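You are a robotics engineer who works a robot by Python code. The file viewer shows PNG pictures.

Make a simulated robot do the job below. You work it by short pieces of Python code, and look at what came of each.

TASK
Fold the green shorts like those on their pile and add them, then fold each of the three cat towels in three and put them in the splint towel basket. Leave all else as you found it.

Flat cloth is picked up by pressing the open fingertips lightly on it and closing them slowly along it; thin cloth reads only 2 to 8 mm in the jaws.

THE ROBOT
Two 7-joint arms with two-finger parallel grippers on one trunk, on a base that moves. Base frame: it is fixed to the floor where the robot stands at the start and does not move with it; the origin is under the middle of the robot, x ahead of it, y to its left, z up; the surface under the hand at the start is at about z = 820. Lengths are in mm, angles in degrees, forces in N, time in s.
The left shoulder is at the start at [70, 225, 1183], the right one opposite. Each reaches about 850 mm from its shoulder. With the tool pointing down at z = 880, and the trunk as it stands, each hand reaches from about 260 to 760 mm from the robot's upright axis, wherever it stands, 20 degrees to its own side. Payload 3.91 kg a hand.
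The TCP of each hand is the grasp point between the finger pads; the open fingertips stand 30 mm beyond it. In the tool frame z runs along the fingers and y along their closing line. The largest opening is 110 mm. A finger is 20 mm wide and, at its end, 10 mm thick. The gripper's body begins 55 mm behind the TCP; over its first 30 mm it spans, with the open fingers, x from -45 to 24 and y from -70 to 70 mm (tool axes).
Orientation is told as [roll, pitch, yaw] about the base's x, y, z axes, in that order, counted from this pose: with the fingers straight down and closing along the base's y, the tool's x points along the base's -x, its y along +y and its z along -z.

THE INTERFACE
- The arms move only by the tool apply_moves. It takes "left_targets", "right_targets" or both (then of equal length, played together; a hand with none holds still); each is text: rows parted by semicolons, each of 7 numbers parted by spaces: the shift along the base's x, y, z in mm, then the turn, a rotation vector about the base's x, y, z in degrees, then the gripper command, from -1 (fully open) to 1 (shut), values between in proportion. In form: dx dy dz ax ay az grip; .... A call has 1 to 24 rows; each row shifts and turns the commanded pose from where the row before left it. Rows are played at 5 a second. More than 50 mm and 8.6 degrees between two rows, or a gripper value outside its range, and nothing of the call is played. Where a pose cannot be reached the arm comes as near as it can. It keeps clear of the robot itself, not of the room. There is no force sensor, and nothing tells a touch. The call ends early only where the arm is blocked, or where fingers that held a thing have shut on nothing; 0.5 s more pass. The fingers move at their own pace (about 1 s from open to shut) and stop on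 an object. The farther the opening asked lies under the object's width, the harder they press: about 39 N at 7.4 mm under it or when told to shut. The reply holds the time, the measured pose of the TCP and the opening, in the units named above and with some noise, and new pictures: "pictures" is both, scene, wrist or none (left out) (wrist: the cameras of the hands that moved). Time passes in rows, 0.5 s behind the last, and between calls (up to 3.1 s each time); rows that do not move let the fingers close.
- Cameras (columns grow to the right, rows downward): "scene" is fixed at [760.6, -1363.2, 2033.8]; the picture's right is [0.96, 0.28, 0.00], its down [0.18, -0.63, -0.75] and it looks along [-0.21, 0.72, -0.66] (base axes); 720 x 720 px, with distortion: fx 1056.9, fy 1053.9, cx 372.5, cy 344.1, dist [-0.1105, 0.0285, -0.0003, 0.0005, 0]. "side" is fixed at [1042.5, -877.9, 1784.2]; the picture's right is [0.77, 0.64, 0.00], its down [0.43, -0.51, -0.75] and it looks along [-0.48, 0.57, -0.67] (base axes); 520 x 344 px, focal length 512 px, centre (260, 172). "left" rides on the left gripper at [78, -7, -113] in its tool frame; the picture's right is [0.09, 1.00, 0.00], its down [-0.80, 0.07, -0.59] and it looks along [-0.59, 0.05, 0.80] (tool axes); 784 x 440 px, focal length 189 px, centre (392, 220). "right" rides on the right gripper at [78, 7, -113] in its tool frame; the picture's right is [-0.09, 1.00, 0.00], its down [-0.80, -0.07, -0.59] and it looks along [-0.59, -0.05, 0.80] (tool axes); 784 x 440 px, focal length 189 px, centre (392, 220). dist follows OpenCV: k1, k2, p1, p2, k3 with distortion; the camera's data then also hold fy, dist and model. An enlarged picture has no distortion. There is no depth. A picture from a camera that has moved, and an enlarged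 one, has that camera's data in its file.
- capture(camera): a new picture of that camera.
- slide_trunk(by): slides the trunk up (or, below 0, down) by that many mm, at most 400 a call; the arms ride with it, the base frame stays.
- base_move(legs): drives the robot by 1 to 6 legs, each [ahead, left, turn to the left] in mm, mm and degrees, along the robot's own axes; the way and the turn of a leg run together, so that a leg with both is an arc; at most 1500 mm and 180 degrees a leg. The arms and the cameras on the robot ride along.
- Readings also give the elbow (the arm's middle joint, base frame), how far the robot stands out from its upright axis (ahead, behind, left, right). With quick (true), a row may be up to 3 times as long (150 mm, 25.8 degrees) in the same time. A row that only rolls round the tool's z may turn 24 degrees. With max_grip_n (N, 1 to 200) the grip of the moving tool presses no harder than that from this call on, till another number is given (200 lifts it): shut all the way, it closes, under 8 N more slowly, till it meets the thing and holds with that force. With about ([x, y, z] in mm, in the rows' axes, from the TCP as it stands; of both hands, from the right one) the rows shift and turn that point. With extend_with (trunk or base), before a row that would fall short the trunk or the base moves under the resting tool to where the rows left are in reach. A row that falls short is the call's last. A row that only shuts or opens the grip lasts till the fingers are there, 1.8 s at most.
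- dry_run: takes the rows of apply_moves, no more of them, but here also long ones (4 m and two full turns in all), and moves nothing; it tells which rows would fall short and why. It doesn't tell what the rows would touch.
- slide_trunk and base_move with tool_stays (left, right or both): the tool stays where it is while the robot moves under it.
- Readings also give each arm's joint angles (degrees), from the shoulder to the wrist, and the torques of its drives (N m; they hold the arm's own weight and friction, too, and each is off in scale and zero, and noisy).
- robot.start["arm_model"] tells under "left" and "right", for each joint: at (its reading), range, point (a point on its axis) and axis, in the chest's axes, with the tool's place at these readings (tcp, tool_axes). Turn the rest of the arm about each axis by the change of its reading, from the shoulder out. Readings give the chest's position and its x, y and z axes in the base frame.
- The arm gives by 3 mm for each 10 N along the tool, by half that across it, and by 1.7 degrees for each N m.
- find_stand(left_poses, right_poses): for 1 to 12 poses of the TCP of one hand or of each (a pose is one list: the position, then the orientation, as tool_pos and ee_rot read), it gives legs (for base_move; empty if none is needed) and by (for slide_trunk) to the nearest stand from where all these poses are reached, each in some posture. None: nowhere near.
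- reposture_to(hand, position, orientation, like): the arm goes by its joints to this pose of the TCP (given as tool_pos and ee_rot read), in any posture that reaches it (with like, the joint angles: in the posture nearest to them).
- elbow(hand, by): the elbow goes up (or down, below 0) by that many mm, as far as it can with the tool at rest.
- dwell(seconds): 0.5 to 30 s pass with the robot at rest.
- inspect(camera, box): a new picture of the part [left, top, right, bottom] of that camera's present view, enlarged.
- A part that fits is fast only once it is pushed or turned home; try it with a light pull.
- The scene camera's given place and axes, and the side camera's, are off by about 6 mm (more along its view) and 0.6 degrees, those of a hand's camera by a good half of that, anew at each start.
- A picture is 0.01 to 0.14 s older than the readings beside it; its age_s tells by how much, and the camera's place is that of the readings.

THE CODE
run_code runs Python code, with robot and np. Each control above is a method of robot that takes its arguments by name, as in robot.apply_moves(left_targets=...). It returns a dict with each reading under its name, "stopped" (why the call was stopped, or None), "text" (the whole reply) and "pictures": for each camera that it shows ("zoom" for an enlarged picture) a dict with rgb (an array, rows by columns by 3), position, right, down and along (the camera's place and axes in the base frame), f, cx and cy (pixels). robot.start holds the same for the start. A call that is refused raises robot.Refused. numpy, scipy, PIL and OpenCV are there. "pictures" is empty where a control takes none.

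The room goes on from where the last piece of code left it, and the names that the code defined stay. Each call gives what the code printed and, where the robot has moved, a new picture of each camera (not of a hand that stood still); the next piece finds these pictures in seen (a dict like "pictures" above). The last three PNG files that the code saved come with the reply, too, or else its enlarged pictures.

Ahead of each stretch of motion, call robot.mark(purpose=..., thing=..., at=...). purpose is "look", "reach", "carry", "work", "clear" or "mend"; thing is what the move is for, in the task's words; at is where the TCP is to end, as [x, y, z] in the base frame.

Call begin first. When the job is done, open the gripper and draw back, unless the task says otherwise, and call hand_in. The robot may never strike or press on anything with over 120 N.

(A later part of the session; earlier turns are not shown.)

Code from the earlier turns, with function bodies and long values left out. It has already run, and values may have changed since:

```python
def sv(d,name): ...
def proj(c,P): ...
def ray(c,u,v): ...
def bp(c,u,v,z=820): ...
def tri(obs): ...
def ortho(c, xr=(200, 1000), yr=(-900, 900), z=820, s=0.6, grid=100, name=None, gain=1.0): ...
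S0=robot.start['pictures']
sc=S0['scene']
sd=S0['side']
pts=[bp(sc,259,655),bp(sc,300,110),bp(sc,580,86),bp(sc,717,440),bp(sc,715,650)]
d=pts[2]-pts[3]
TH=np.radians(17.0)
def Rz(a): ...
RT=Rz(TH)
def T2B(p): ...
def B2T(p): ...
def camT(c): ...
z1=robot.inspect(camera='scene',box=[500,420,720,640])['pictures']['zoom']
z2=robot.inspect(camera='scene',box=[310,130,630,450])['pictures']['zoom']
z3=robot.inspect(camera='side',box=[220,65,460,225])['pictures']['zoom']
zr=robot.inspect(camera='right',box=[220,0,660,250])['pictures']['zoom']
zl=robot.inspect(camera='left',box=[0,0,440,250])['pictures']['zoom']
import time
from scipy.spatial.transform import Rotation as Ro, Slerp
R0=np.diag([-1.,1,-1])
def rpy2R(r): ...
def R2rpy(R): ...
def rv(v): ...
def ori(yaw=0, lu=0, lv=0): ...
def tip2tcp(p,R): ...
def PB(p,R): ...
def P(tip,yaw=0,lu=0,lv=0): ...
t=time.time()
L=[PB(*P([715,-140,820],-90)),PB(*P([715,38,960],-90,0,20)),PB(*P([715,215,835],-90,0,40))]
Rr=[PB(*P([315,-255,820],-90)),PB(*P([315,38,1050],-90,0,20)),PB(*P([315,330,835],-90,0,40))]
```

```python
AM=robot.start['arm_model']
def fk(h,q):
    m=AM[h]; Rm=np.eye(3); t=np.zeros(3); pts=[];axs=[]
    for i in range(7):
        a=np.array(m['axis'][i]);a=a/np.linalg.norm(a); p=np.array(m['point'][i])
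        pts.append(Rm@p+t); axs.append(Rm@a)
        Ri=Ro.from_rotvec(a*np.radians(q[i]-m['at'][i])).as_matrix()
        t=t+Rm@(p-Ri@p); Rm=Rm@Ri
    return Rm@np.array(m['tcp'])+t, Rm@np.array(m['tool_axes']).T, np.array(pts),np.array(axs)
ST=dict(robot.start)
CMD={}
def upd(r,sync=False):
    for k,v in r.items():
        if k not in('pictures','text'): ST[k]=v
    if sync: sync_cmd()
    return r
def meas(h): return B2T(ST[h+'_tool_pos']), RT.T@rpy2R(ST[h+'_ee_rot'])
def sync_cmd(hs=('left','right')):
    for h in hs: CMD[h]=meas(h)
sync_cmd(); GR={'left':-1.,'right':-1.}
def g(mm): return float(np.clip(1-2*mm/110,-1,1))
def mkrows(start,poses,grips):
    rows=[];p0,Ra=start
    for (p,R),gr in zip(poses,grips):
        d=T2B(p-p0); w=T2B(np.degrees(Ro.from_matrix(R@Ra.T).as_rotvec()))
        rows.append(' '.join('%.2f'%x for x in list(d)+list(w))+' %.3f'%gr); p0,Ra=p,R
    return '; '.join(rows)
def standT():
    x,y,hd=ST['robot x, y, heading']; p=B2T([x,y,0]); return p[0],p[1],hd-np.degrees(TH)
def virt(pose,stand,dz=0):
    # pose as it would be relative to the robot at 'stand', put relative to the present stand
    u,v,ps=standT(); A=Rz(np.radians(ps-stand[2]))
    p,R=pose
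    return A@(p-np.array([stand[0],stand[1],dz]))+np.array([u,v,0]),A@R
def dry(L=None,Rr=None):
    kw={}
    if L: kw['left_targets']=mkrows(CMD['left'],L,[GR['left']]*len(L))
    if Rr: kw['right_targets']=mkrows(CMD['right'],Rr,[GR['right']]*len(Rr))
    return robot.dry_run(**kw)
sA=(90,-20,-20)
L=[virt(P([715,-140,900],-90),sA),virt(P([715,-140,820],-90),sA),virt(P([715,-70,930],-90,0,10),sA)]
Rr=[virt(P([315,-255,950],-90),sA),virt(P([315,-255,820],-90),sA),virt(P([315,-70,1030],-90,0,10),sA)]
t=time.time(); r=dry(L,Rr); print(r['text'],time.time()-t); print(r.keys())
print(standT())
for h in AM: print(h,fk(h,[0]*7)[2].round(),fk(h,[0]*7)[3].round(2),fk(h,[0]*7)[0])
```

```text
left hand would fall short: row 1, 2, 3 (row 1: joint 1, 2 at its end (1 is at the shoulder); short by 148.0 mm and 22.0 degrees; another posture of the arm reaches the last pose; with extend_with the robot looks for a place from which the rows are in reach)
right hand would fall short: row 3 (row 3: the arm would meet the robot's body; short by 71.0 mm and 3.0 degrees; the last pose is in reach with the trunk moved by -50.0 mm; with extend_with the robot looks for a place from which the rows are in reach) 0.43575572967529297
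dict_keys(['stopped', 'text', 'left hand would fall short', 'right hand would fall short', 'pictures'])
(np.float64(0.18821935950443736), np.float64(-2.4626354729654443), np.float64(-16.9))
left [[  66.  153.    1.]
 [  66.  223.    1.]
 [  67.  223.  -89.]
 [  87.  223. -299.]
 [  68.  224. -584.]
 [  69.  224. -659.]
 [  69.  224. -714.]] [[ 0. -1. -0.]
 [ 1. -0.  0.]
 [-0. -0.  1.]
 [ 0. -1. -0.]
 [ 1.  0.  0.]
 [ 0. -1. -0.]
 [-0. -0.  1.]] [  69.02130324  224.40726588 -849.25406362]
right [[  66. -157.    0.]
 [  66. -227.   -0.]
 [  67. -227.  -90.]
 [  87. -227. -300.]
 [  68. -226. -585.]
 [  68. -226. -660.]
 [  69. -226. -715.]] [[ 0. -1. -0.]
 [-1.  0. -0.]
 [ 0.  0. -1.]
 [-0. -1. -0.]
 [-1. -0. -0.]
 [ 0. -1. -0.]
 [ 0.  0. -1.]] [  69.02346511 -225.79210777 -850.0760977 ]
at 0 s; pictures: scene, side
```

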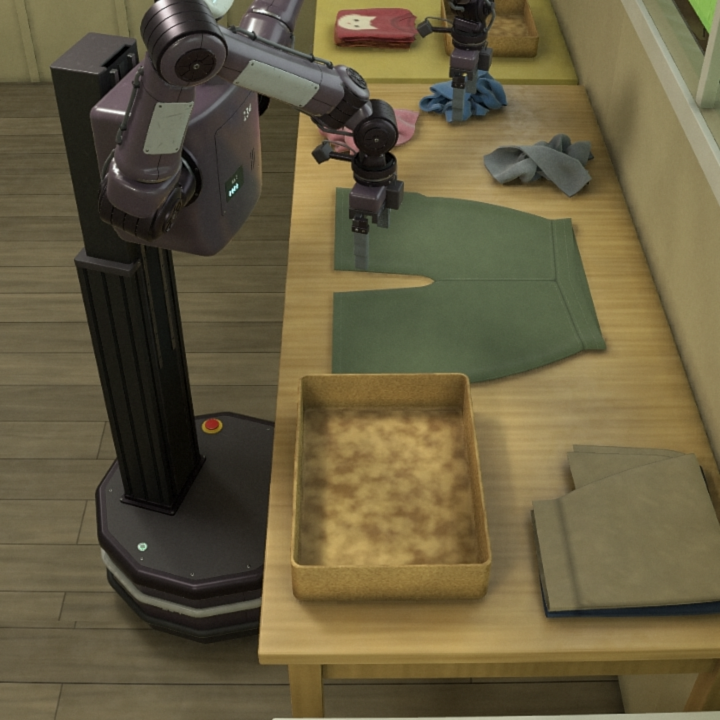

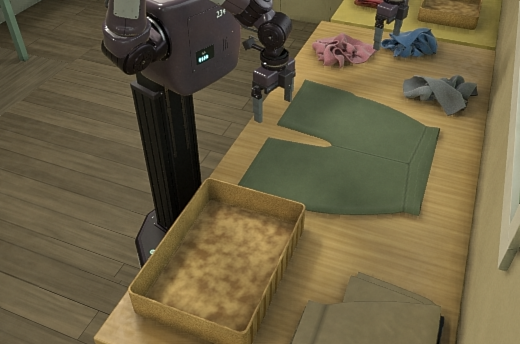

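```python
from scipy.optimize import least_squares
def _rot(a,t):
    x,y,z=a;c=np.cos(t);s=np.sin(t);C=1-c
    return np.array([[c+x*x*C,x*y*C-z*s,x*z*C+y*s],[y*x*C+z*s,c+y*y*C,y*z*C-x*s],[z*x*C-y*s,z*y*C+x*s,c+z*z*C]])
_M={h:dict(ax=[np.array(a)/np.linalg.norm(a) for a in AM[h]['axis']],pt=[np.array(a) for a in AM[h]['point']],at=np.array(AM[h]['at']),tcp=np.array(AM[h]['tcp']),ta=np.array(AM[h]['tool_axes']).T) for h in AM}
def fk(h,q):
    m=_M[h]; Rm=np.eye(3); t=np.zeros(3); pts=[];axs=[]; dq=np.radians(np.array(q)-m['at'])
    for i in range(7):
        a=m['ax'][i]; p=m['pt'][i]
        pts.append(Rm@p+t); axs.append(Rm@a); Ri=_rot(a,dq[i])
        t=t+Rm@(p-Ri@p); Rm=Rm@Ri
    return Rm@m['tcp']+t, Rm@m['ta'], np.array(pts),np.array(axs)
LIM=np.array(AM['left']['range'])
def tochest(pose,stand,zc=1182):
    A=Rz(-np.radians(stand[2])); p,R=pose
    return A@(p-np.array([stand[0],stand[1],zc])),A@R
def boxd(p):
    c=np.array([-10,0,-20]);hh=np.array([135,150,170]); d=np.abs(p-c)-hh
    return np.linalg.norm(np.maximum(d,0),axis=-1)+np.minimum(d.max(-1),0)
def armpts(h,q):
    p,R,pts,_=fk(h,q)
    a=[pts[3]+(pts[4]-pts[3])*s for s in (0,.25,.5,.75,1)]+[pts[5],pts[6],p-R[:,2]*80,p-R[:,2]*113+R[:,0]*78,p,pts[2]*.5+pts[3]*.5]
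    return np.array(a),np.array([60,55,50,50,50,50,45,60,22,25,55])
def lg(R):
    w=np.array([R[2,1]-R[1,2],R[0,2]-R[2,0],R[1,0]-R[0,1]])/2; s=np.linalg.norm(w); c=(np.trace(R)-1)/2
    return w if s<1e-9 else w/s*np.arctan2(s,c)
def ik(h,pose,q0,other=None,wq=0.02,zmin=-330):
    pt,Rt=pose; q0=np.clip(np.array(q0,float),LIM[:,0]+.5,LIM[:,1]-.5)
    def f(q):
        p,R,_,_=fk(h,q); a,rad=armpts(h,q)
        res=[p-pt,np.degrees(lg(R@Rt.T))*4,wq*(q-q0),0.08*np.maximum(0,20-np.minimum(q-LIM[:,0],LIM[:,1]-q)),0.1*np.maximum(0,25-(boxd(a[:-1])-rad[:-1])),0.1*np.maximum(0,zmin+40-(a[:5,2]-rad[:5]))]
        if other is not None:
            D=np.linalg.norm(a[:,None]-other[0][None],axis=-1)-rad[:,None]-other[1][None]
            res.append(0.1*np.maximum(0,25-D.min(1)))
        return np.concatenate(res)
    s=least_squares(f,q0,bounds=(LIM[:,0],LIM[:,1]),max_nfev=60)
    q=s.x; p,R,_,_=fk(h,q); a,rad=armpts(h,q)
    return dict(q=q,err=np.linalg.norm(p-pt)+4*np.degrees(np.linalg.norm(lg(R@Rt.T))),mar=np.minimum(q-LIM[:,0],LIM[:,1]-q).min(),clr=(boxd(a[:-1])-rad[:-1]).min(),cost=s.cost,ap=(a,rad))
rng=np.random.default_rng(0)
def ikall(h,pose,n=25,other=None):
    out=[]
    for i in range(n):
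        s=ik(h,pose,rng.uniform(LIM[:,0]*.9,LIM[:,1]*.9),other,wq=0.003)
        if s['err']<3 and not any(np.abs(s['q']-o['q']).max()<25 for o in out): out.append(s)
    return sorted(out,key=lambda s:s['cost'])
def show(s): return '%s err %.1f mar %.0f clr %.0f elbow %s'%(s['q'].round(),s['err'],s['mar'],s['clr'],s['ap'][0][0].round())
t=time.time()
sA=(70,-60,-17); sB=(70,520,-30)
for nm,h,po,st in [('W','left',P([715,-140,820],-90),sA),('H','right',P([315,-255,820],-90),sA),("W'",'left',P([715,215,835],-90,0,40),sB),("H'",'right',P([315,330,835],-90,0,40),sB)]:
    print(nm,tochest(po,st)[0].round())
    for s in ikall(h,tochest(po,st)): print('  ',show(s))
print(time.time()-t)
```

```text
W [ 640.  112. -332.]
   [  93.   -1. -130.   35.  -67.   33.   60.] err 0.0 mar 17 clr 187 elbow [366. 201.   3.]
   [ 57.  -6.   4.  36. -66. -97.  -5.] err 0.0 mar 17 clr 147 elbow [ 327.  194. -146.]
   [  46.   -8.  -13.   55.   20. -102.  -79.] err 0.0 mar 13 clr 111 elbow [ 293.  178. -192.]
   [  60.  -15.  -11.   30.   73.  -92. -127.] err 0.6 mar 8 clr 141 elbow [ 326.  141. -128.]
   [  85.  -16.  104.   14.   81.   14. -163.] err 0.1 mar 3 clr 174 elbow [359. 161. -31.]
   [ 97. -20. 142.  42.  57.  40. 167.] err 0.0 mar 3 clr 167 elbow [352. 130.  22.]
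H [ 291. -115. -332.]
   [ 104.   32. -121.  133.  -65.   -6. -100.] err 0.0 mar 11 clr 116 elbow [ 325. -371.   55.]
W' [ 701.   75. -324.]
   [ 80.  21. -97.  49. -41.  20.  65.] err 0.0 mar 43 clr 217 elbow [349. 314. -49.]
   [ 65.  15. -50.  38. -62.  -7.  33.] err 0.0 mar 22 clr 194 elbow [ 338.  287. -110.]
   [ 50.  -4.  14.  41. -58. -62. -10.] err 0.0 mar 19 clr 135 elbow [ 310.  210. -175.]
   [  92.   19. -127.   55.  -16.   29.   90.] err 0.0 mar 20 clr 218 elbow [355. 307.  -2.]
   [ 56.   6. -11.  36. -65. -39.   9.] err 0.1 mar 19 clr 164 elbow [ 325.  251. -150.]
   [ 93. -12. 143.  40.  59.  -0. 172.] err 0.1 mar 0 clr 179 elbow [363. 171.   0.]
H' [ 298.  -25. -324.]
4.771156072616577
at 0 s; pictures: none, as the robot has not moved
```

```python
def best(h,pose,n=10,other=None):
    o=ikall(h,pose,n,other); return o[0] if o else None
t=time.time()
for st,zc in [((70,620,-30),1182),((70,620,-45),1182),((40,560,-45),1182),((70,700,-45),1182),((70,560,-30),1282)]:
  for lean in (20,40):
    for yaw in (-90,90):
        s=best('right',tochest(P([320,330,835],yaw,0,lean),st,zc))
        print(st,zc,lean,yaw,tochest(P([320,330,835],yaw,0,lean),st,zc)[0].round(),show(s) if s else None)
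  s=best('left',tochest(P([715,215,835],-90,0,40),st,zc)); print('     W',show(s) if s else None)
print('option B')
for st in [(70,-380,20),(70,-380,35),(90,-420,35),(70,-450,45)]:
    for yaw in (-90,90):
        s=best('left',tochest(P([320,-255,820],yaw),st)); print(st,yaw,'H',show(s) if s else None)
        s=best('right',tochest(P([715,-140,820],yaw),st)); print(st,yaw,'W',show(s) if s else None)
for st in [(70,100,20),(70,100,35),(90,200,20)]:
    for yaw in (-90,90):
        s=best('left',tochest(P([320,330,835],yaw,0,40),st)); print(st,yaw,"H'",show(s) if s else None)
        s=best('right',tochest(P([715,215,835],yaw,0,40),st)); print(st,yaw,"W'",show(s) if s else None)
print(time.time()-t)
```

```text
(70, 620, -30) 1182 20 -90 [ 356. -117. -319.] None
(70, 620, -30) 1182 20 90 [ 356. -117. -319.] None
(70, 620, -30) 1182 40 -90 [ 352. -109. -324.] None
(70, 620, -30) 1182 40 90 [ 352. -109. -324.] [ 115.  -18. -132.  115.  -75.    6.   92.] err 0.1 mar 5 clr 85 elbow [ 326. -122.  109.]
     W [ 69. -14.  33.   9.  -1. -56. -65.] err 0.9 mar 7 clr 163 elbow [348. 161. -86.]
(70, 620, -45) 1182 20 -90 [ 375.  -21. -319.] [ 115.   -7. -124.  111.  -66.    4. -113.] err 0.0 mar 16 clr 131 elbow [ 339. -174.  114.]
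(70, 620, -45) 1182 20 90 [ 375.  -21. -319.] None
(70, 620, -45) 1182 40 -90 [ 368.  -15. -324.] None
(70, 620, -45) 1182 40 90 [ 368.  -15. -324.] None
     W [ 64.  24. -50.  39. -58.  -8.  39.] err 0.0 mar 26 clr 210 elbow [ 325.  332. -109.]
(40, 560, -45) 1182 20 -90 [ 353.   43. -319.] [ 112.  -17. -119.  102.  -70.    8. -110.] err 0.0 mar 6 clr 106 elbow [ 330. -122.   99.]
(40, 560, -45) 1182 20 90 [ 353.   43. -319.] [ 112.  -17. -119.  102.  -70.    8.   70.] err 0.0 mar 6 clr 106 elbow [ 330. -122.   99.]
(40, 560, -45) 1182 40 -90 [ 347.   49. -324.] None
(40, 560, -45) 1182 40 90 [ 347.   49. -324.] None
     W [ 47.  -3.  40.  53. -43. -77. -33.] err 0.0 mar 20 clr 125 elbow [ 296.  220. -193.]
(70, 700, -45) 1182 20 -90 [ 431.  -78. -319.] [ 113.    5. -128.  108.  -65.    0. -127.] err 0.0 mar 19 clr 174 elbow [ 347. -236.  109.]
(70, 700, -45) 1182 20 90 [ 431.  -78. -319.] [ 113.    5. -128.  108.  -65.    0.   53.] err 0.0 mar 19 clr 174 elbow [ 347. -236.  109.]
(70, 700, -45) 1182 40 -90 [ 425.  -71. -324.] None
(70, 700, -45) 1182 40 90 [ 425.  -71. -324.] None
     W [ 65.  -6.  32.  19.  -6. -58. -55.] err 0.0 mar 17 clr 167 elbow [ 346.  204. -109.]
(70, 560, -30) 1282 20 -90 [ 326.  -65. -419.] [  96.   -5. -131.  109.  -68.   -9.  -98.] err 0.0 mar 16 clr 118 elbow [ 363. -184.   20.]
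(70, 560, -30) 1282 20 90 [ 326.  -65. -419.] [  96.   -5. -131.  109.  -68.   -9.   82.] err 0.0 mar 16 clr 117 elbow [ 363. -184.   20.]
(70, 560, -30) 1282 40 -90 [ 322.  -57. -424.] None
(70, 560, -30) 1282 40 90 [ 322.  -57. -424.] None
     W [  69.   -3. -133.   12.   -6.   42.   95.] err 0.5 mar 10 clr 162 elbow [ 342.  195. -116.]
option B
(70, -380, 20) -90 H [ 102.   14. -116.  127.  -64.   -3.   90.] err 0.0 mar 17 clr 103 elbow [357. 277.  57.]
(70, -380, 20) -90 W None
(70, -380, 20) 90 H [ 102.   14. -116.  127.  -64.   -3.  -90.] err 0.0 mar 17 clr 103 elbow [357. 277.  57.]
(70, -380, 20) 90 W None
(70, -380, 35) -90 H [ 107.   -3. -116.  117.  -58.    4.   82.] err 0.0 mar 20 clr 97 elbow [354. 191.  81.]
(70, -380, 35) -90 W [ 55.  -6. -10.  40.  41. -97.  95.] err 0.0 mar 17 clr 140 elbow [ 321. -190. -155.]
(70, -380, 35) 90 H [ 102.   -0. -113.  116.  -64.    1. -101.] err 0.0 mar 20 clr 89 elbow [361. 203.  56.]
(70, -380, 35) 90 W [ 51.  -3.   0.  47. -16. -99. -36.] err 0.0 mar 16 clr 135 elbow [ 311. -209. -174.]
(90, -420, 35) -90 H [ 102.    8. -115.  122.  -64.   -1.   76.] err 0.0 mar 20 clr 108 elbow [361. 248.  57.]
(90, -420, 35) -90 W [ 55.  -6.  -2.  40. -21. -95. 152.] err 0.0 mar 17 clr 142 elbow [ 322. -194. -155.]
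(90, -420, 35) 90 H [ 102.    8. -115.  122.  -64.   -1. -104.] err 0.0 mar 20 clr 95 elbow [361. 248.  58.]
(90, -420, 35) 90 W [ 59.  -5.  -1.  33. -39. -93. -12.] err 0.0 mar 18 clr 155 elbow [ 333. -203. -137.]
(70, -450, 45) -90 H [ 102.    2. -114.  111.  -64.    3.   62.] err 0.0 mar 20 clr 136 elbow [362. 215.  56.]
(70, -450, 45) -90 W [ 53.   2.   4.  43. -21. -97. 152.] err 0.0 mar 18 clr 153 elbow [ 319. -238. -162.]
(70, -450, 45) 90 H [ 106.   -0. -117.  112.  -59.    6. -115.] err 0.0 mar 23 clr 116 elbow [356. 205.  78.]
(70, -450, 45) 90 W [ 56.  -2.  -5.  38.  37. -95. -78.] err 0.0 mar 20 clr 153 elbow [ 328. -216. -149.]
(70, 100, 20) -90 H' [ 101.   68. -127.  123.  -43.   24.   34.] err 0.0 mar 20 clr 170 elbow [195. 494.  14.]
(70, 100, 20) -90 W' None
(70, 100, 20) 90 H' [ 101.   68. -127.  123.  -43.   24. -146.] err 0.0 mar 20 clr 170 elbow [195. 494.  14.]
(70, 100, 20) 90 W' None
(70, 100, 35) -90 H' [ 101.   41. -127.  112.  -36.   31.   38.] err 0.0 mar 20 clr 203 elbow [300. 409.  36.]
(70, 100, 35) -90 W' [  65.   -4.  -49.   13.   48. -114.   89.] err 0.1 mar 1 clr 161 elbow [ 343. -190. -113.]
(70, 100, 35) 90 H' [  78.   47.  -96.  109.  -60.   23. -152.] err 0.0 mar 20 clr 203 elbow [280. 429. -47.]
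(70, 100, 35) 90 W' [  68.    1.  -15.   13.  -48. -113.   -4.] err 0.0 mar 2 clr 180 elbow [ 353. -225.  -92.]
(90, 200, 20) -90 H' [ 42.  59. -64. 130. -64.   2.  39.] err 0.0 mar 14 clr 116 elbow [ 186.  471. -119.]
(90, 200, 20) -90 W' [ 86. -18. 142.  22.  60.  86.   1.] err 0.1 mar 5 clr 169 elbow [ 354. -148.  -37.]
(90, 200, 20) 90 H' [  41.   59.  -63.  130.  -65.    2. -141.] err 0.0 mar 14 clr 116 elbow [ 186.  471. -120.]
(90, 200, 20) 90 W' [ 71. -22. 137.   8. -64.  98.  69.] err 0.0 mar 1 clr 145 elbow [ 330. -127. -104.]
21.860182285308838
at 0 s; pictures: none, as the robot has not moved
```

```python
def ori2(yaw=0,lu=0,lv=0):
    return rv([-lv,0,0])@rv([0,lu,0])@Rz(np.radians(yaw))@R0
def P(tip,yaw=0,lu=0,lv=0,az=0):
    R=Rz(np.radians(az))@ori2(yaw,lu,lv); return tip2tcp(tip,R),R
def ride(pose,s0,s1):
    A=Rz(np.radians(s1[2]-s0[2])); p,R=pose
    return A@(p-np.array([s0[0],s0[1],0]))+np.array([s1[0],s1[1],0]),A@R
def evalpath(seq,qL,qR,verbose=True):
    # seq: list of (poseL,poseR,stand,zc)
    out=[]
    for pl,pr,st,zc in seq:
        o=armpts('right',qR); sl=None
        if pl is not None: sl=ik('left',tochest(pl,st,zc),qL,o,zmin=820-zc); qL=sl['q']
        o=armpts('left',qL); sr=None
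        if pr is not None: sr=ik('right',tochest(pr,st,zc),qR,o,zmin=820-zc); qR=sr['q']
        a,b=armpts('left',qL),armpts('right',qR)
        D=(np.linalg.norm(a[0][:,None]-b[0][None],axis=-1)-a[1][:,None]-b[1][None]).min()
        if verbose: print('L',show(sl) if sl else '-','\n   R',show(sr) if sr else '-','| apart %.0f'%D)
        out.append((sl,sr,D))
    return out
def tipof(pose): return pose[0]+30*pose[1][:,2]
sA=(20,20,-17); sB=(60,440,-35)
W0=P([735,-120,825],0,-30); H0=P([335,-257,820],-90)
W1=P([735,-70,905],0,-30,5); H1=P([335,-150,990],-90,0,0)
print(tipof(ride(W1,sA,sB)).round(),tipof(ride(H1,sA,sB)).round())
for h,po in (('left',W0),('right',H0)):
    for s in ikall(h,tochest(po,sA),30): print(h,show(s))
for sB in [(20,400,-25),(20,480,-25),(40,520,-30),(40,560,-40)]:
  print(sB)
  for lu,lv in ((0,20),(-20,25),(-30,35)):
    s=best('right',tochest(P([335,315,840],-90,lu,lv),sB),15); print('  H',lu,lv,show(s) if s else None)
  s=best('left',tochest(P([735,200,840],0,-30,35),sB),15); print('  W',show(s) if s else None)
```

```text
[712. 133. 905.] [307. 181. 990.]
left [  86.   -1. -109.   39.  -59.  -13.  149.] err 0.0 mar 22 clr 185 elbow [365. 200. -26.]
left [ 46.  -3. -31.  55.   3. -75.  42.] err 0.0 mar 20 clr 116 elbow [ 295.  197. -193.]
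left [ 56.   3. -41.  48. -39. -69.  88.] err 0.0 mar 26 clr 154 elbow [ 325.  226. -153.]
left [ 73.   4. -71.  39. -59. -44. 123.] err 0.0 mar 25 clr 182 elbow [355. 223. -82.]
right [ 107.   42. -124.  120.  -64.   -0. -123.] err 0.0 mar 20 clr 200 elbow [ 295. -415.   57.]
right [ -62.  146.   42.  121.  -52.    4. -118.] err 0.1 mar 1 clr 194 elbow [ 299. -386.  105.]
(20, 400, -25)
  H 0 20 [ 111.  -23. -116.   97.  -75.   16.  -91.] err 0.1 mar 0 clr 85 elbow [321. -94.  88.]
  H -20 25 None
  H -30 35 None
  W [ 57.  30. -60.  69. -38. -29. 130.] err 0.0 mar 42 clr 211 elbow [ 297.  359. -136.]
(20, 480, -25)
  H 0 20 [ 115.  -12. -123.  107.  -68.   14.  -93.] err 0.0 mar 11 clr 121 elbow [ 333. -149.  116.]
  H -20 25 [ 116.  -18. -122.  119.  -72.   -8.  -78.] err 0.1 mar 5 clr 47 elbow [ 321. -118.  116.]
  H -30 35 [  44.   22.  -94.  123.    0. -115.  144.] err 1.6 mar 0 clr 35 elbow [ 263. -321. -208.]
  W [ 43.   0. -19.  57. -21. -50.  76.] err 0.0 mar 23 clr 114 elbow [ 284.  218. -207.]
(40, 520, -30)
  H 0 20 [ 116.   -9. -123.  110.  -67.   11.  -97.] err 0.0 mar 14 clr 120 elbow [ 334. -162.  119.]
  H -20 25 [ 116.  -15. -124.  123.  -71.  -13.  -82.] err 0.0 mar 8 clr 49 elbow [ 327. -136.  119.]
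  H -30 35 [  49.   27. -100.  127.    6. -110.  139.] err 0.0 mar 5 clr 33 elbow [ 272. -345. -185.]
  W [ 50.  13. -42.  59. -31. -43. 110.] err 0.0 mar 36 clr 161 elbow [ 304.  280. -175.]
(40, 560, -40)
  H 0 20 None
  H -20 25 [ 114.  -12. -123.  118.  -69.  -18.  -97.] err 0.0 mar 11 clr 74 elbow [ 337. -151.  107.]
  H -30 35 [  43.   27.  -90.  125.   -8. -102.  136.] err 0.0 mar 13 clr 54 elbow [ 255. -344. -203.]
  W [ 36.   5. -11.  66. -11. -55.  72.] err 0.0 mar 28 clr 108 elbow [ 258.  245. -230.]
at 0 s; pictures: none, as the robot has not moved
```

```python
sA=(10,110,-17)
W0=P([735,-120,825],0,-35); H0=P([335,-257,820],-90)
W1=P([725,38,945],0,-35,15); H1=P([340,-130,1010],-90,0,0)
def solve_stand(pose,s0,tip1,psi1):
    A=Rz(np.radians(psi1-s0[2])); rel=A@(tipof(pose)-np.array([s0[0],s0[1],0]))
    return (tip1[0]-rel[0],tip1[1]-rel[1],psi1)
sB=solve_stand(H1,sA,[340,210],-27); print(sB)
H2=ride(H1,sA,sB)
W3=P([735,195,840],0,-30,35); H3=P([335,315,842],-90,-10,28)
def lerp(a,b,t):
    return a[0]+(b[0]-a[0])*t, Ro.from_rotvec(Ro.from_matrix(b[1]@a[1].T).as_rotvec()*t).as_matrix()@a[1]
sM=tuple((np.array(sA)+np.array(sB))/2)
seq=[(W0,H0,sA,1182),(lerp(W0,W1,.5),lerp(H0,H1,.5),sA,1182),(W1,H1,sA,1182),(W1,ride(H1,sA,sM),sM,1182),(W1,H2,sB,1182),(lerp(W1,W3,.5),lerp(H2,H3,.5),sB,1182),(W3,H3,sB,1182)]
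o=evalpath(seq,[75,5,-75,45,-55,-40,120],ST['right_joint angles'])
```

```text
(np.float64(56.68900414603462), np.float64(503.65775935301696), -27)
L [ 68. -17. -48.  16. -15. -57.  73.] err 0.3 mar 6 clr 149 elbow [334. 123. -94.] 
   R [ 112.   51. -132.  113.  -62.    4. -139.] err 0.0 mar 15 clr 242 elbow [ 256. -452.   64.] | apart 189
L [ 51.   5. -34.  62. -33. -72.  81.] err 0.0 mar 28 clr 145 elbow [ 311.  236. -173.] 
   R [ 127.   44. -129.  122.  -67.   16. -124.] err 0.0 mar 17 clr 196 elbow [ 256. -424.  126.] | apart 212
L [ 41.   5.  -8.  81. -48. -80.  78.] err 0.0 mar 28 clr 122 elbow [ 279.  244. -211.] 
   R [ 142.   33. -124.  123.  -65.   34. -113.] err 0.0 mar 19 clr 145 elbow [ 236. -378.  197.] | apart 223
L [ 56.  -3. -32.  60. -28. -76.  85.] err 0.0 mar 20 clr 146 elbow [ 325.  199. -151.] 
   R [ 143.   33. -125.  123.  -64.   34. -112.] err 0.0 mar 20 clr 143 elbow [ 233. -376.  201.] | apart 150
L [ 76. -23. -38.  16. -10. -56.  82.] err 52.5 mar 0 clr 149 elbow [334.  94. -49.] 
   R [ 143.   33. -125.  123.  -64.   34. -112.] err 0.0 mar 20 clr 143 elbow [ 233. -376.  201.] | apart 47
L [ 61.  -8. -39.  40. -20. -57.  93.] err 0.0 mar 15 clr 150 elbow [ 334.  169. -126.] 
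   R [ 131.   12. -120.  128.  -64.   14.  -95.] err 0.0 mar 16 clr 115 elbow [ 296. -273.  189.] | apart 80
L [ 43.   7. -32.  63. -25. -49.  95.] err 0.0 mar 30 clr 128 elbow [ 285.  248. -205.] 
   R [ 119.  -18. -122.  119.  -71.    3.  -80.] err 0.1 mar 5 clr 48 elbow [ 317. -117.  125.] | apart 89
at 0 s; pictures: none, as the robot has not moved
```

```python
from scipy.interpolate import PchipInterpolator
def interp(start,g0,keys):
    # keys: list of (pose,grip,nrows); smooth through the keys
    ts=np.concatenate([[0],np.cumsum([k[2] for k in keys])])
    ps=np.array([start[0]]+[k[0][0] for k in keys]); Rs=Ro.from_matrix(np.array([start[1]]+[k[0][1] for k in keys]))
    gs=np.array([g0]+[k[1] for k in keys]); tt=np.arange(1,ts[-1]+1)
    pp=PchipInterpolator(ts,ps)(tt) if len(keys)>1 else ps[0]+(ps[1]-ps[0])*(tt/ts[-1])[:,None]
    RR=Slerp(ts,Rs)(tt).as_matrix(); gg=np.interp(tt,ts,gs)
    return list(zip(pp,RR)),list(gg)
def rep():
    s=''
    for h in ('left','right'):
        m=meas(h); s+='%s tip %s (cmd %s) gap %.1f q %s tq %s\n'%(h,tipof(m).round(1),tipof(CMD[h]).round(1),ST[h+'_finger_gap'],np.round(ST[h+'_joint angles']),np.round(ST[h+'_joint torques'],1))
    print(s+'stand %s chest z %.0f t %.1f'%(np.round(standT(),1),ST['chest position'][2],ST['time']))
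def move(L=None,R=None,test=False,check=True,pictures=None,**kw):
    tr={}
    for h,k in (('left',L),('right',R)):
        if k: tr[h]=interp(CMD[h],GR[h],k)
    n=max(len(v[0]) for v in tr.values())
    for h,(ps,gs) in tr.items():
        while len(ps)<n: ps.append(ps[-1]); gs.append(gs[-1])
        a=[CMD[h]]+ps
        md=max(np.linalg.norm(a[i+1][0]-a[i][0]) for i in range(n)); mr=max(np.degrees(np.linalg.norm(lg(a[i+1][1]@a[i][1].T))) for i in range(n))
        if test: print(h,'rows',n,'max step %.1f mm %.1f deg'%(md,mr))
        if not kw.get('quick') and (md>50 or mr>8.6) and not test: raise ValueError('%s step too big %.1f %.1f'%(h,md,mr))
    if check or test:
        idx=list(range(n)) if n<=24 else sorted(set(np.round(np.linspace(0,n-1,24)).astype(int)))
        d=robot.dry_run(**{h+'_targets':mkrows(CMD[h],[ps[i] for i in idx],[gs[i] for i in idx]) for h,(ps,gs) in tr.items()})
        bad='fall short: row' in d['text']
        if test or bad: print('DRY:',d['text'])
        if test: return not bad
        if bad: raise ValueError('dry run short')
    for i in range(0,n,24):
        a={h+'_targets':mkrows(CMD[h],ps[i:i+24],gs[i:i+24]) for h,(ps,gs) in tr.items()}
        if pictures: a['pictures']=pictures
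        r=robot.apply_moves(**a,**kw); upd(r)
        for h,(ps,gs) in tr.items(): CMD[h]=ps[i:i+24][-1]; GR[h]=gs[i:i+24][-1]
        if r['stopped']:
            print('STOPPED',r['stopped']); sync_cmd(); rep(); raise RuntimeError('stopped')
    return r
def goto(u,v,psi,**kw):
    u0,v0,p0=standT(); d=Rz(-np.radians(p0))@np.array([u-u0,v-v0,0]); dth=np.radians(psi-p0)
    if abs(dth)>1e-3:
        s,c=np.sin(dth)/dth,(1-np.cos(dth))/dth
        d=np.linalg.solve(np.array([[s,-c],[c,s]]),d[:2])
    r=robot.base_move(legs=[[float(round(d[0],1)),float(round(d[1],1)),float(round(psi-p0,1))]],**kw); upd(r,True)
    if r['stopped']: print('STOPPED',r['stopped'])
    return r
def mark(purpose,thing,atT): robot.mark(purpose=purpose,thing=thing,at=[float(round(x)) for x in T2B(atT)])
scT=camT(sc); sdT=camT(sd); rT=camT(S0['right']); lT=camT(S0['left'])
for z in (890,895,900,905,910):
    print(z,'scene far rim',bp(scT,385,374,z).round(),'near rim',bp(scT,390,565,z).round(),'left',bp(scT,295,470,z).round(),'right',bp(scT,480,470,z).round(),'| right cam',bp(rT,*proj(rT,[400,-353,822]),z).round())
print(bp(scT,390,601,820),bp(scT,390,408,824))
```

```text
890 scene far rim [ 365. -293.  890.] near rim [ 364. -668.  890.] left [ 230. -496.  890.] right [ 498. -500.  890.] | right cam [ 376. -306.  890.]
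895 scene far rim [ 365. -298.  895.] near rim [ 364. -671.  895.] left [ 231. -500.  895.] right [ 498. -504.  895.] | right cam [ 374. -303.  895.]
900 scene far rim [ 365. -303.  900.] near rim [ 363. -675.  900.] left [ 231. -505.  900.] right [ 497. -509.  900.] | right cam [ 372. -299.  900.]
905 scene far rim [ 365. -309.  905.] near rim [ 363. -679.  905.] left [ 232. -509.  905.] right [ 496. -513.  905.] | right cam [ 371. -296.  905.]
910 scene far rim [ 365. -314.  910.] near rim [ 363. -683.  910.] left [ 232. -514.  910.] right [ 496. -518.  910.] | right cam [ 369. -292.  910.]
[ 364.28632578 -676.35024933  820.        ] [ 373.83180949 -303.0313711   824.        ]
at 0 s; pictures: none, as the robot has not moved
```

```python
mark('reach','green shorts',[735,-145,880])
goto(22,85,standT()[2])
rep()
Wpre=P([705,-140,885],0,-35)
s=ik('left',tochest(Wpre,standT(),ST['chest position'][2]),[70,0,-65,45,-40,-50,105],armpts('right',ST['right_joint angles']));print(show(s))
pb=[float(x) for x in PB(*Wpre)]
r=robot.reposture_to(hand='left',position=pb[:3],orientation=pb[3:],like=[float(x) for x in s['q']]); upd(r,True); print(r['stopped']); rep()
```

```text
left tip [ 554.2  430.1 1026.5] (cmd [ 554.2  430.1 1026.5]) gap 110.0 q [ -7. 129.  -2. 100. -72.  37. 108.] tq [ 9.4 12.   7.4 -5.1  0.1 -0.1  0.2]
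right tip [ 370.5  -54.1 1032.2] (cmd [ 370.5  -54.1 1032.2]) gap 110.0 q [ 161.    7. -135.  120.  -28.   47. -159.] tq [11.1  4.6  2.  -5.9  0.1 -0.  -0. ]
stand [ 20.6  87.1 -17.1] chest z 1182 t 1.8
[ 69.  -7. -54.  39. -50. -67. 109.] err 0.0 mar 16 clr 163 elbow [347. 171. -94.]
None
left tip [ 705.6 -139.7  884.9] (cmd [ 705.6 -139.7  884.9]) gap 110.0 q [ 66.  -6. -50.  45. -49. -72. 107.] tq [19.2 -3.   5.2  5.9  0.8 -0.2  0.2]
right tip [ 369.9  -56.  1032.2] (cmd [ 369.9  -56.  1032.2]) gap 110.0 q [ 161.    7. -135.  120.  -28.   47. -159.] tq [10.6  3.9  2.1 -6.4  0.   0.  -0. ]
stand [ 20.5  86.9 -17.1] chest z 1182 t 7.7
at 8 s; pictures: scene, right, left, side
```

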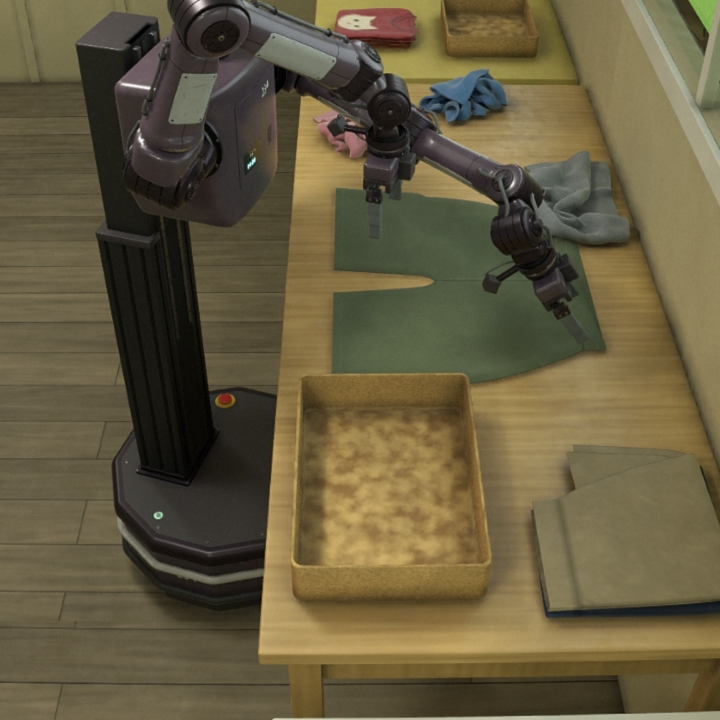

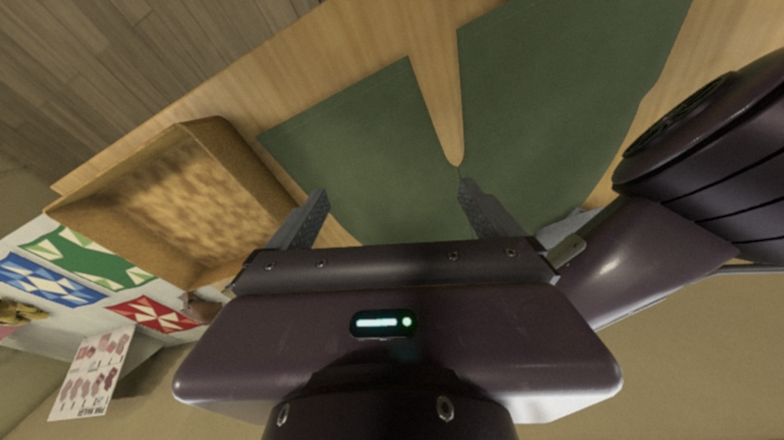

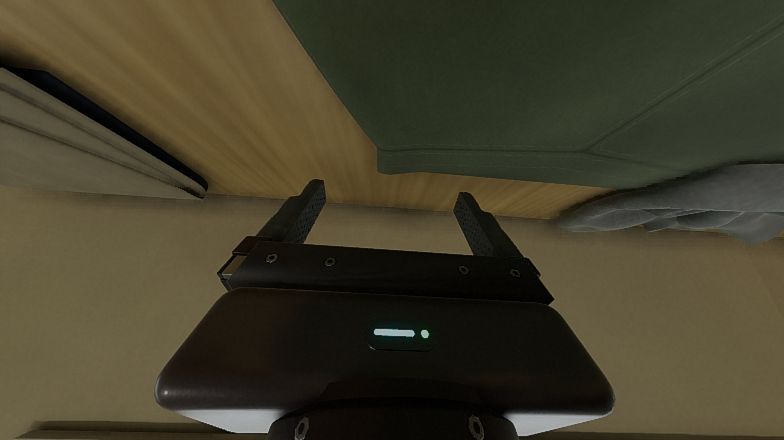

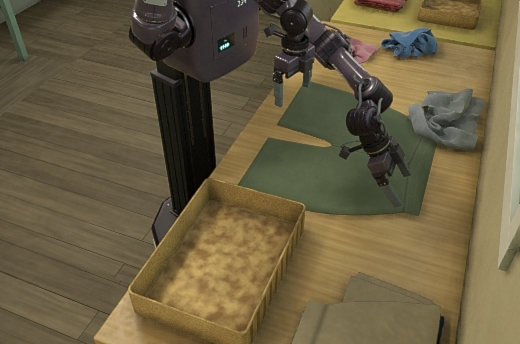

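```python
def zoom(cam,box,name=None):
    z=robot.inspect(camera=cam,box=[int(b) for b in box])['pictures']['zoom']
    if name: sv(z,name)
    return camT(z)
z=zoom('scene',[470,120,660,310],'a.png')
z2=zoom('side',[380,70,510,170],'b.png')
ortho(z2,xr=(560,900),yr=(100,560),z=825,s=2,grid=50,name='c.png',gain=1.2)
# joint-linear path of the reposture
qa=np.array([-7,129,-2,100,-72,37,108.]);qb=np.array(ST['left_joint angles'])
st=standT()
for t in np.linspace(0,1,11):
    p,R,_,_=fk('left',qa+(qb-qa)*t); p=Rz(np.radians(st[2]))@(p+30*R[:,2])+np.array([st[0],st[1],1182]); print(p.round())
```

```text
[ 543.  427. 1027.]
[584. 465. 998.]
[619. 486. 953.]
[652. 481. 897.]
[684. 445. 839.]
[713. 378. 791.]
[737. 285. 762.]
[750. 177. 758.]
[749.  64. 780.]
[733. -44. 826.]
[ 698. -138.  891.]
at 8 s; pictures: a.png, b.png, c.png
```

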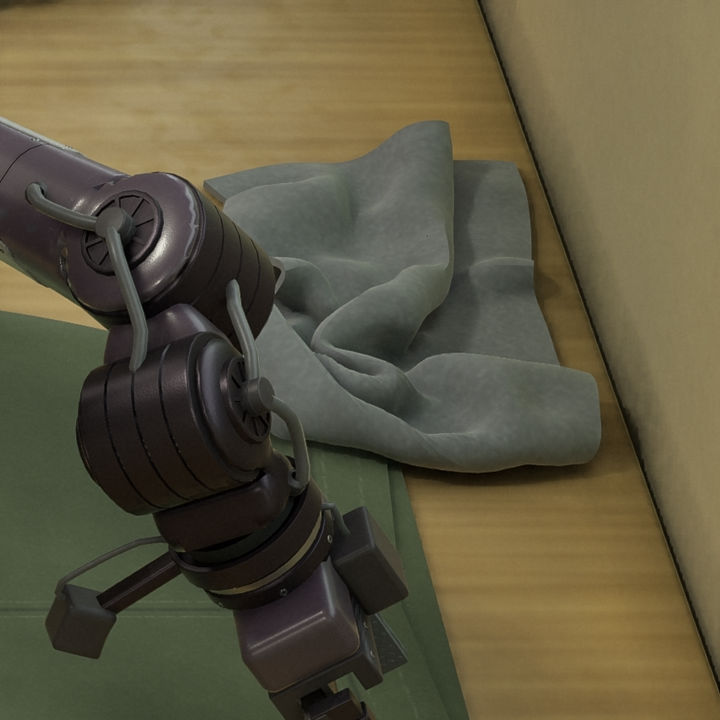

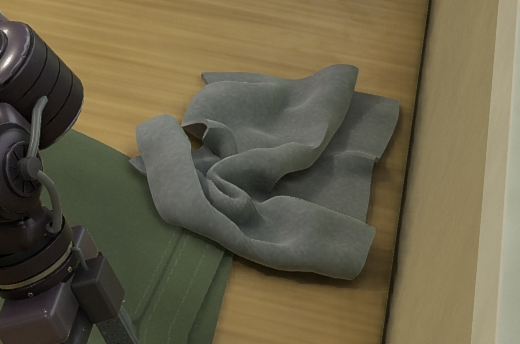

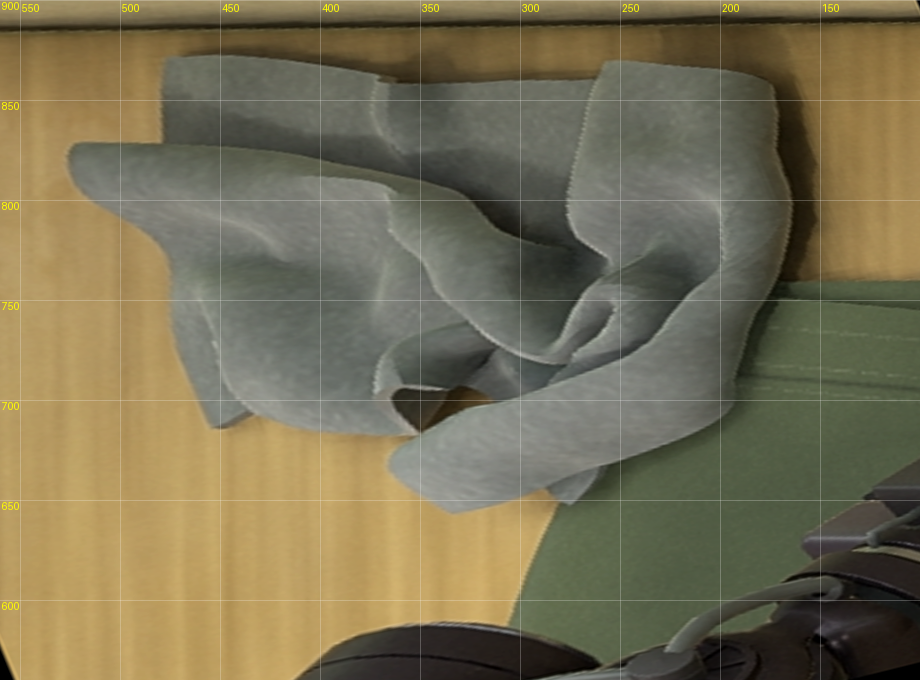

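```python
mark('mend','grey cat towel',[790,222,855])
move(L=[(P([730,20,925],0,-35),-1,4),(P([785,205,905],0,-33),-1,5),(P([805,222,833],0,-30),-1,4)])
move(L=[(CMD['left'],1,1)],check=False)
rep()
```

```text
left tip [804.9 221.1 832.8] (cmd [805. 222. 833.]) gap 8.0 q [ 43.  28. -14.  63. -53. -63.  72.] tq [17.   4.5  4.9  6.3  0.9  0.1  0.1]
right tip [ 370.2  -54.8 1032.2] (cmd [ 369.9  -56.  1032.2]) gap 110.0 q [ 161.    7. -135.  120.  -28.   48. -159.] tq [10.6  3.7  2.2 -6.1  0.   0.1  0. ]
stand [ 20.5  86.9 -17.1] chest z 1182 t 14.1
at 14 s; pictures: scene, left, side
```

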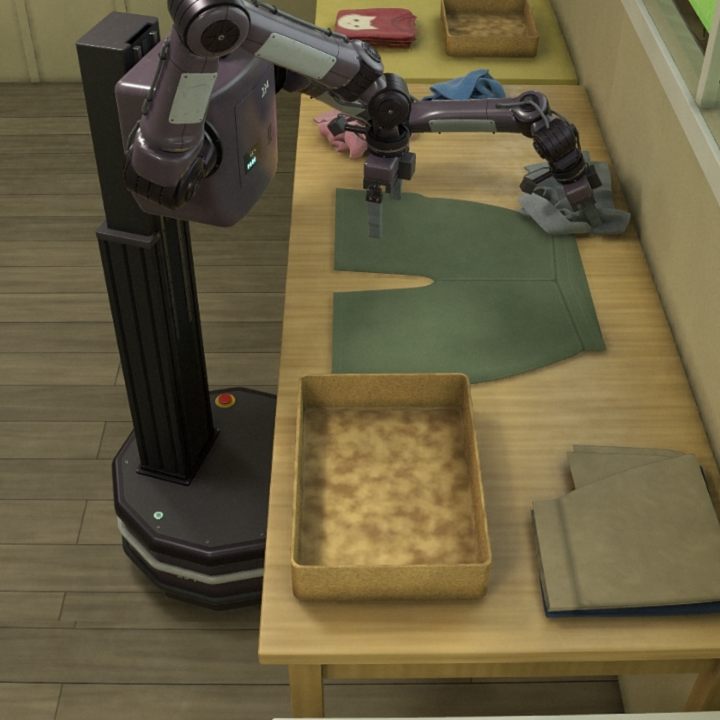

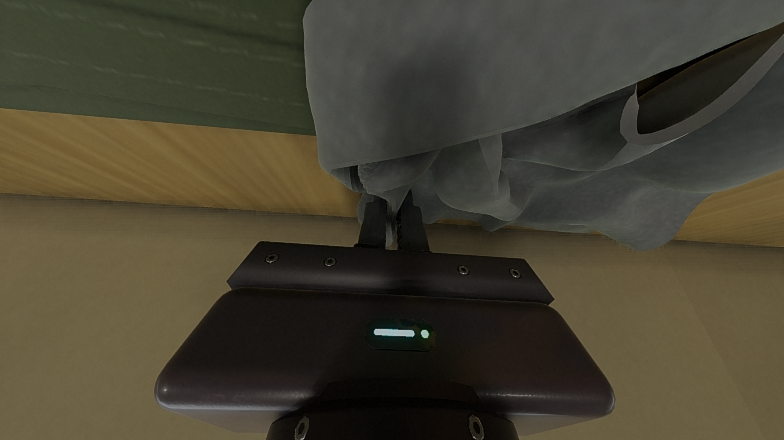

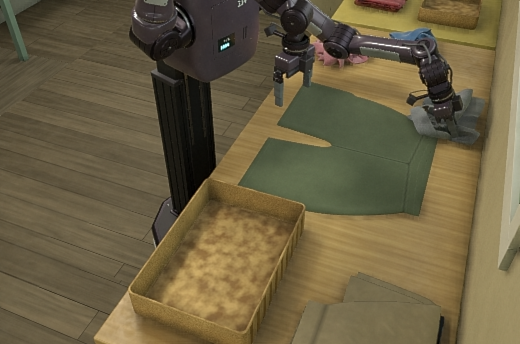

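```python
mark('mend','grey cat towel',[760,620,930])
move(L=[(P([785,250,960],0,-30),1,5),(P([760,420,1080],0,-30),1,7),(P([750,610,1010],0,-25,az=15),1,7)])
rep()
```

```text
left tip [ 750.   609.5 1011. ] (cmd [ 750.  610. 1010.]) gap 8.0 q [ 113.   67. -105.   40.  -75.   -0.   93.] tq [12.8 -7.2  6.2 -0.8  1.  -0.1  0.3]
right tip [ 369.8  -55.  1032.3] (cmd [ 369.9  -56.  1032.2]) gap 110.0 q [ 161.    7. -135.  120.  -28.   47. -159.] tq [10.7  3.7  2.4 -6.4  0.   0.1  0. ]
stand [ 20.5  86.9 -17.1] chest z 1182 t 20.8
at 21 s; pictures: scene, left, side
```

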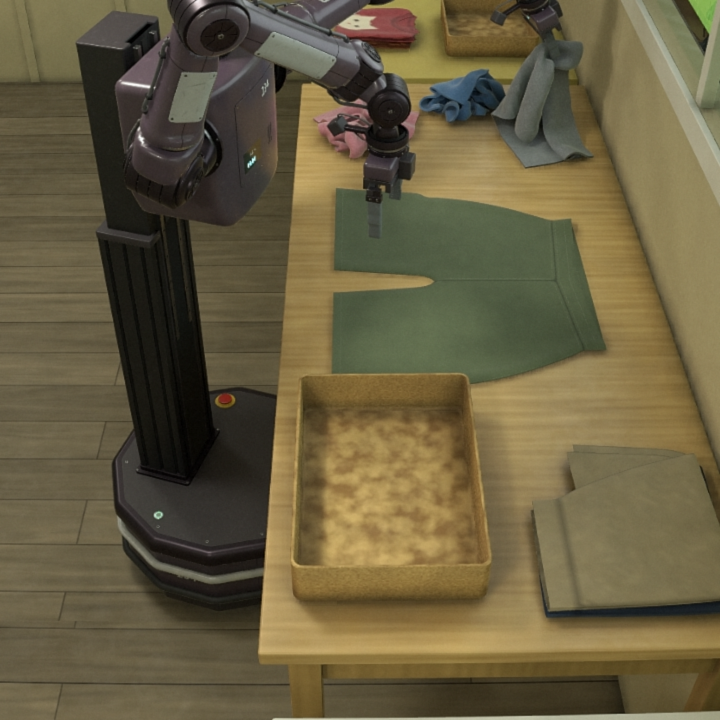

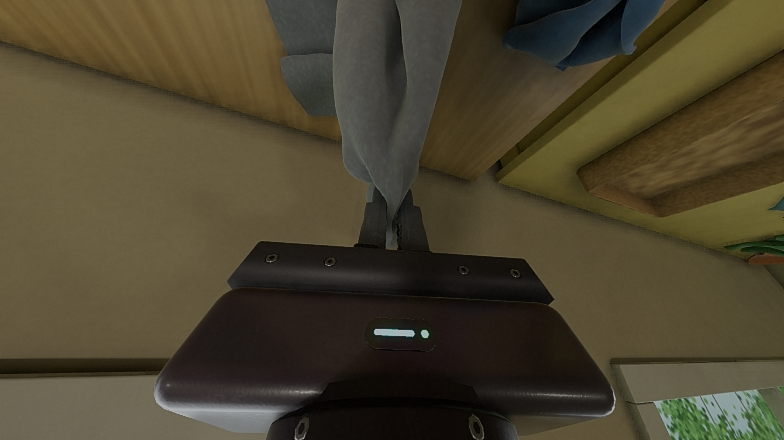

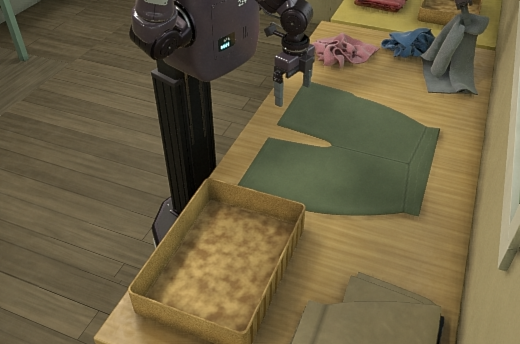

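```python
move(L=[(P([755,680,880],0,-35,az=25),1,6)])
move(L=[(CMD['left'],g(65),1)],check=False)
mark('reach','green shorts',[722,-145,852])
move(L=[(P([725,640,960],0,-35,az=22),g(65),3),(P([700,250,990],0,-35,az=5),g(62),10),(P([722,-100,900],0,-35),g(60),9),(P([738,-145,836],0,-35),g(60),4)],
     R=[(CMD['right'],-1,8),(P([325,-235,960],-80),g(60),10),(P([318,-254,880],-90),g(55),4),(P([318,-254,831],-90),g(55),4)])
rep()
```

```text
left tip [ 736.9 -146.   835.9] (cmd [ 738. -145.  836.]) gap 59.2 q [ 65. -10. -51.  31. -26. -64.  85.] tq [20.  -3.4  3.9  6.1  1.  -0.   0.1]
right tip [ 317.  -253.2  831.5] (cmd [ 318. -254.  831.]) gap 55.0 q [ 111.   56. -127.  123.  -68.   -0. -133.] tq [13.3 -2.8  6.1 -0.1  0.   0.  -0. ]
stand [ 20.5  86.9 -17.1] chest z 1182 t 34.5
at 34 s; pictures: scene, right, left, side
```

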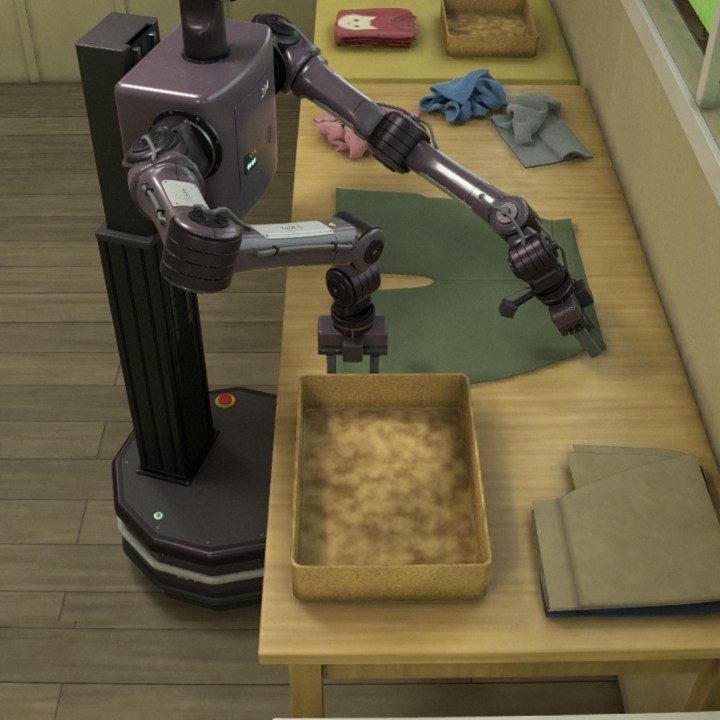

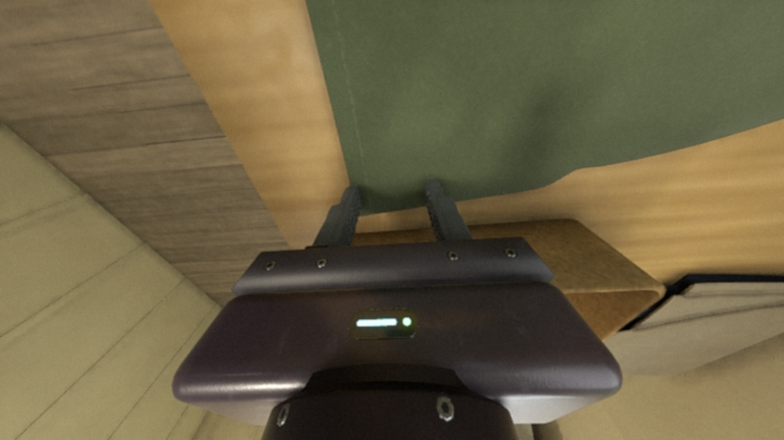

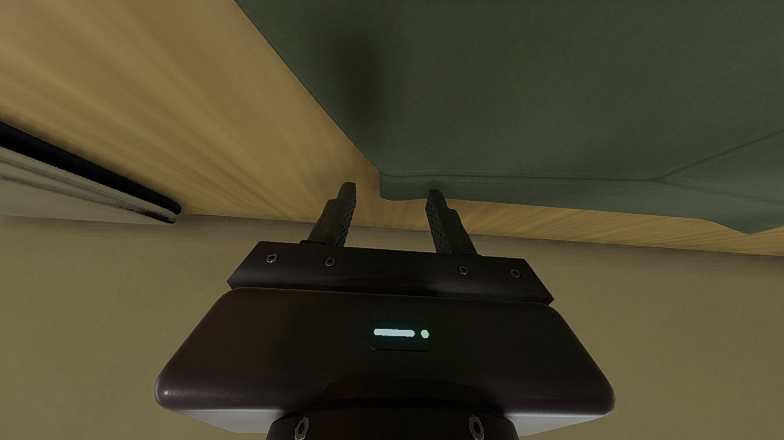

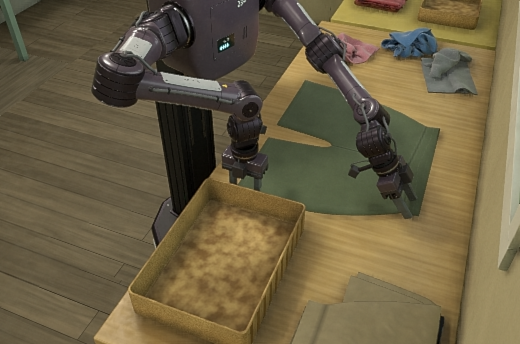

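```python
tq0={h:np.array(ST[h+'_joint torques']) for h in CMD}
def fz(h,tq0):
    # force on the tool (chest axes) from the change of torques
    p,R,pts,axs=fk(h,ST[h+'_joint angles'])
    J=np.array([np.cross(axs[i],(p+30*R[:,2]-pts[i])/1000) for i in range(7)])
    w=np.array([.3,.3,.5,.6,1.5,1.5,1.5])
    return -np.linalg.lstsq(J*w[:,None],(np.array(ST[h+'_joint torques'])-tq0[h])*w,rcond=None)[0]
move(L=[(P([738,-145,826],0,-35),g(60),3)],R=[(P([319,-255,821],-90),g(55),3)])
rep(); print([fz(h,tq0).round(1) for h in CMD])
zoom('left',[300,130,490,250],'a.png'); zoom('right',[300,130,490,250],'b.png');
```

```text
left tip [ 736.7 -146.   829. ] (cmd [ 738. -145.  826.]) gap 59.2 q [ 64. -11. -52.  30. -25. -63.  85.] tq [18.1 -3.7  2.9  4.7  0.7  0.2  0.2]
right tip [ 317.5 -253.6  823. ] (cmd [ 319. -255.  821.]) gap 55.0 q [ 110.   55. -127.  122.  -67.   -1. -134.] tq [11.9 -2.8  5.2 -0.3 -0.1  0.2 -0. ]
stand [ 20.5  86.9 -17.1] chest z 1182 t 35.3
[array([-1.7,  0.5,  4.4]), array([0.5, 0.1, 3.2])]
at 35 s; pictures: scene, right, left, side, a.png, b.png
```

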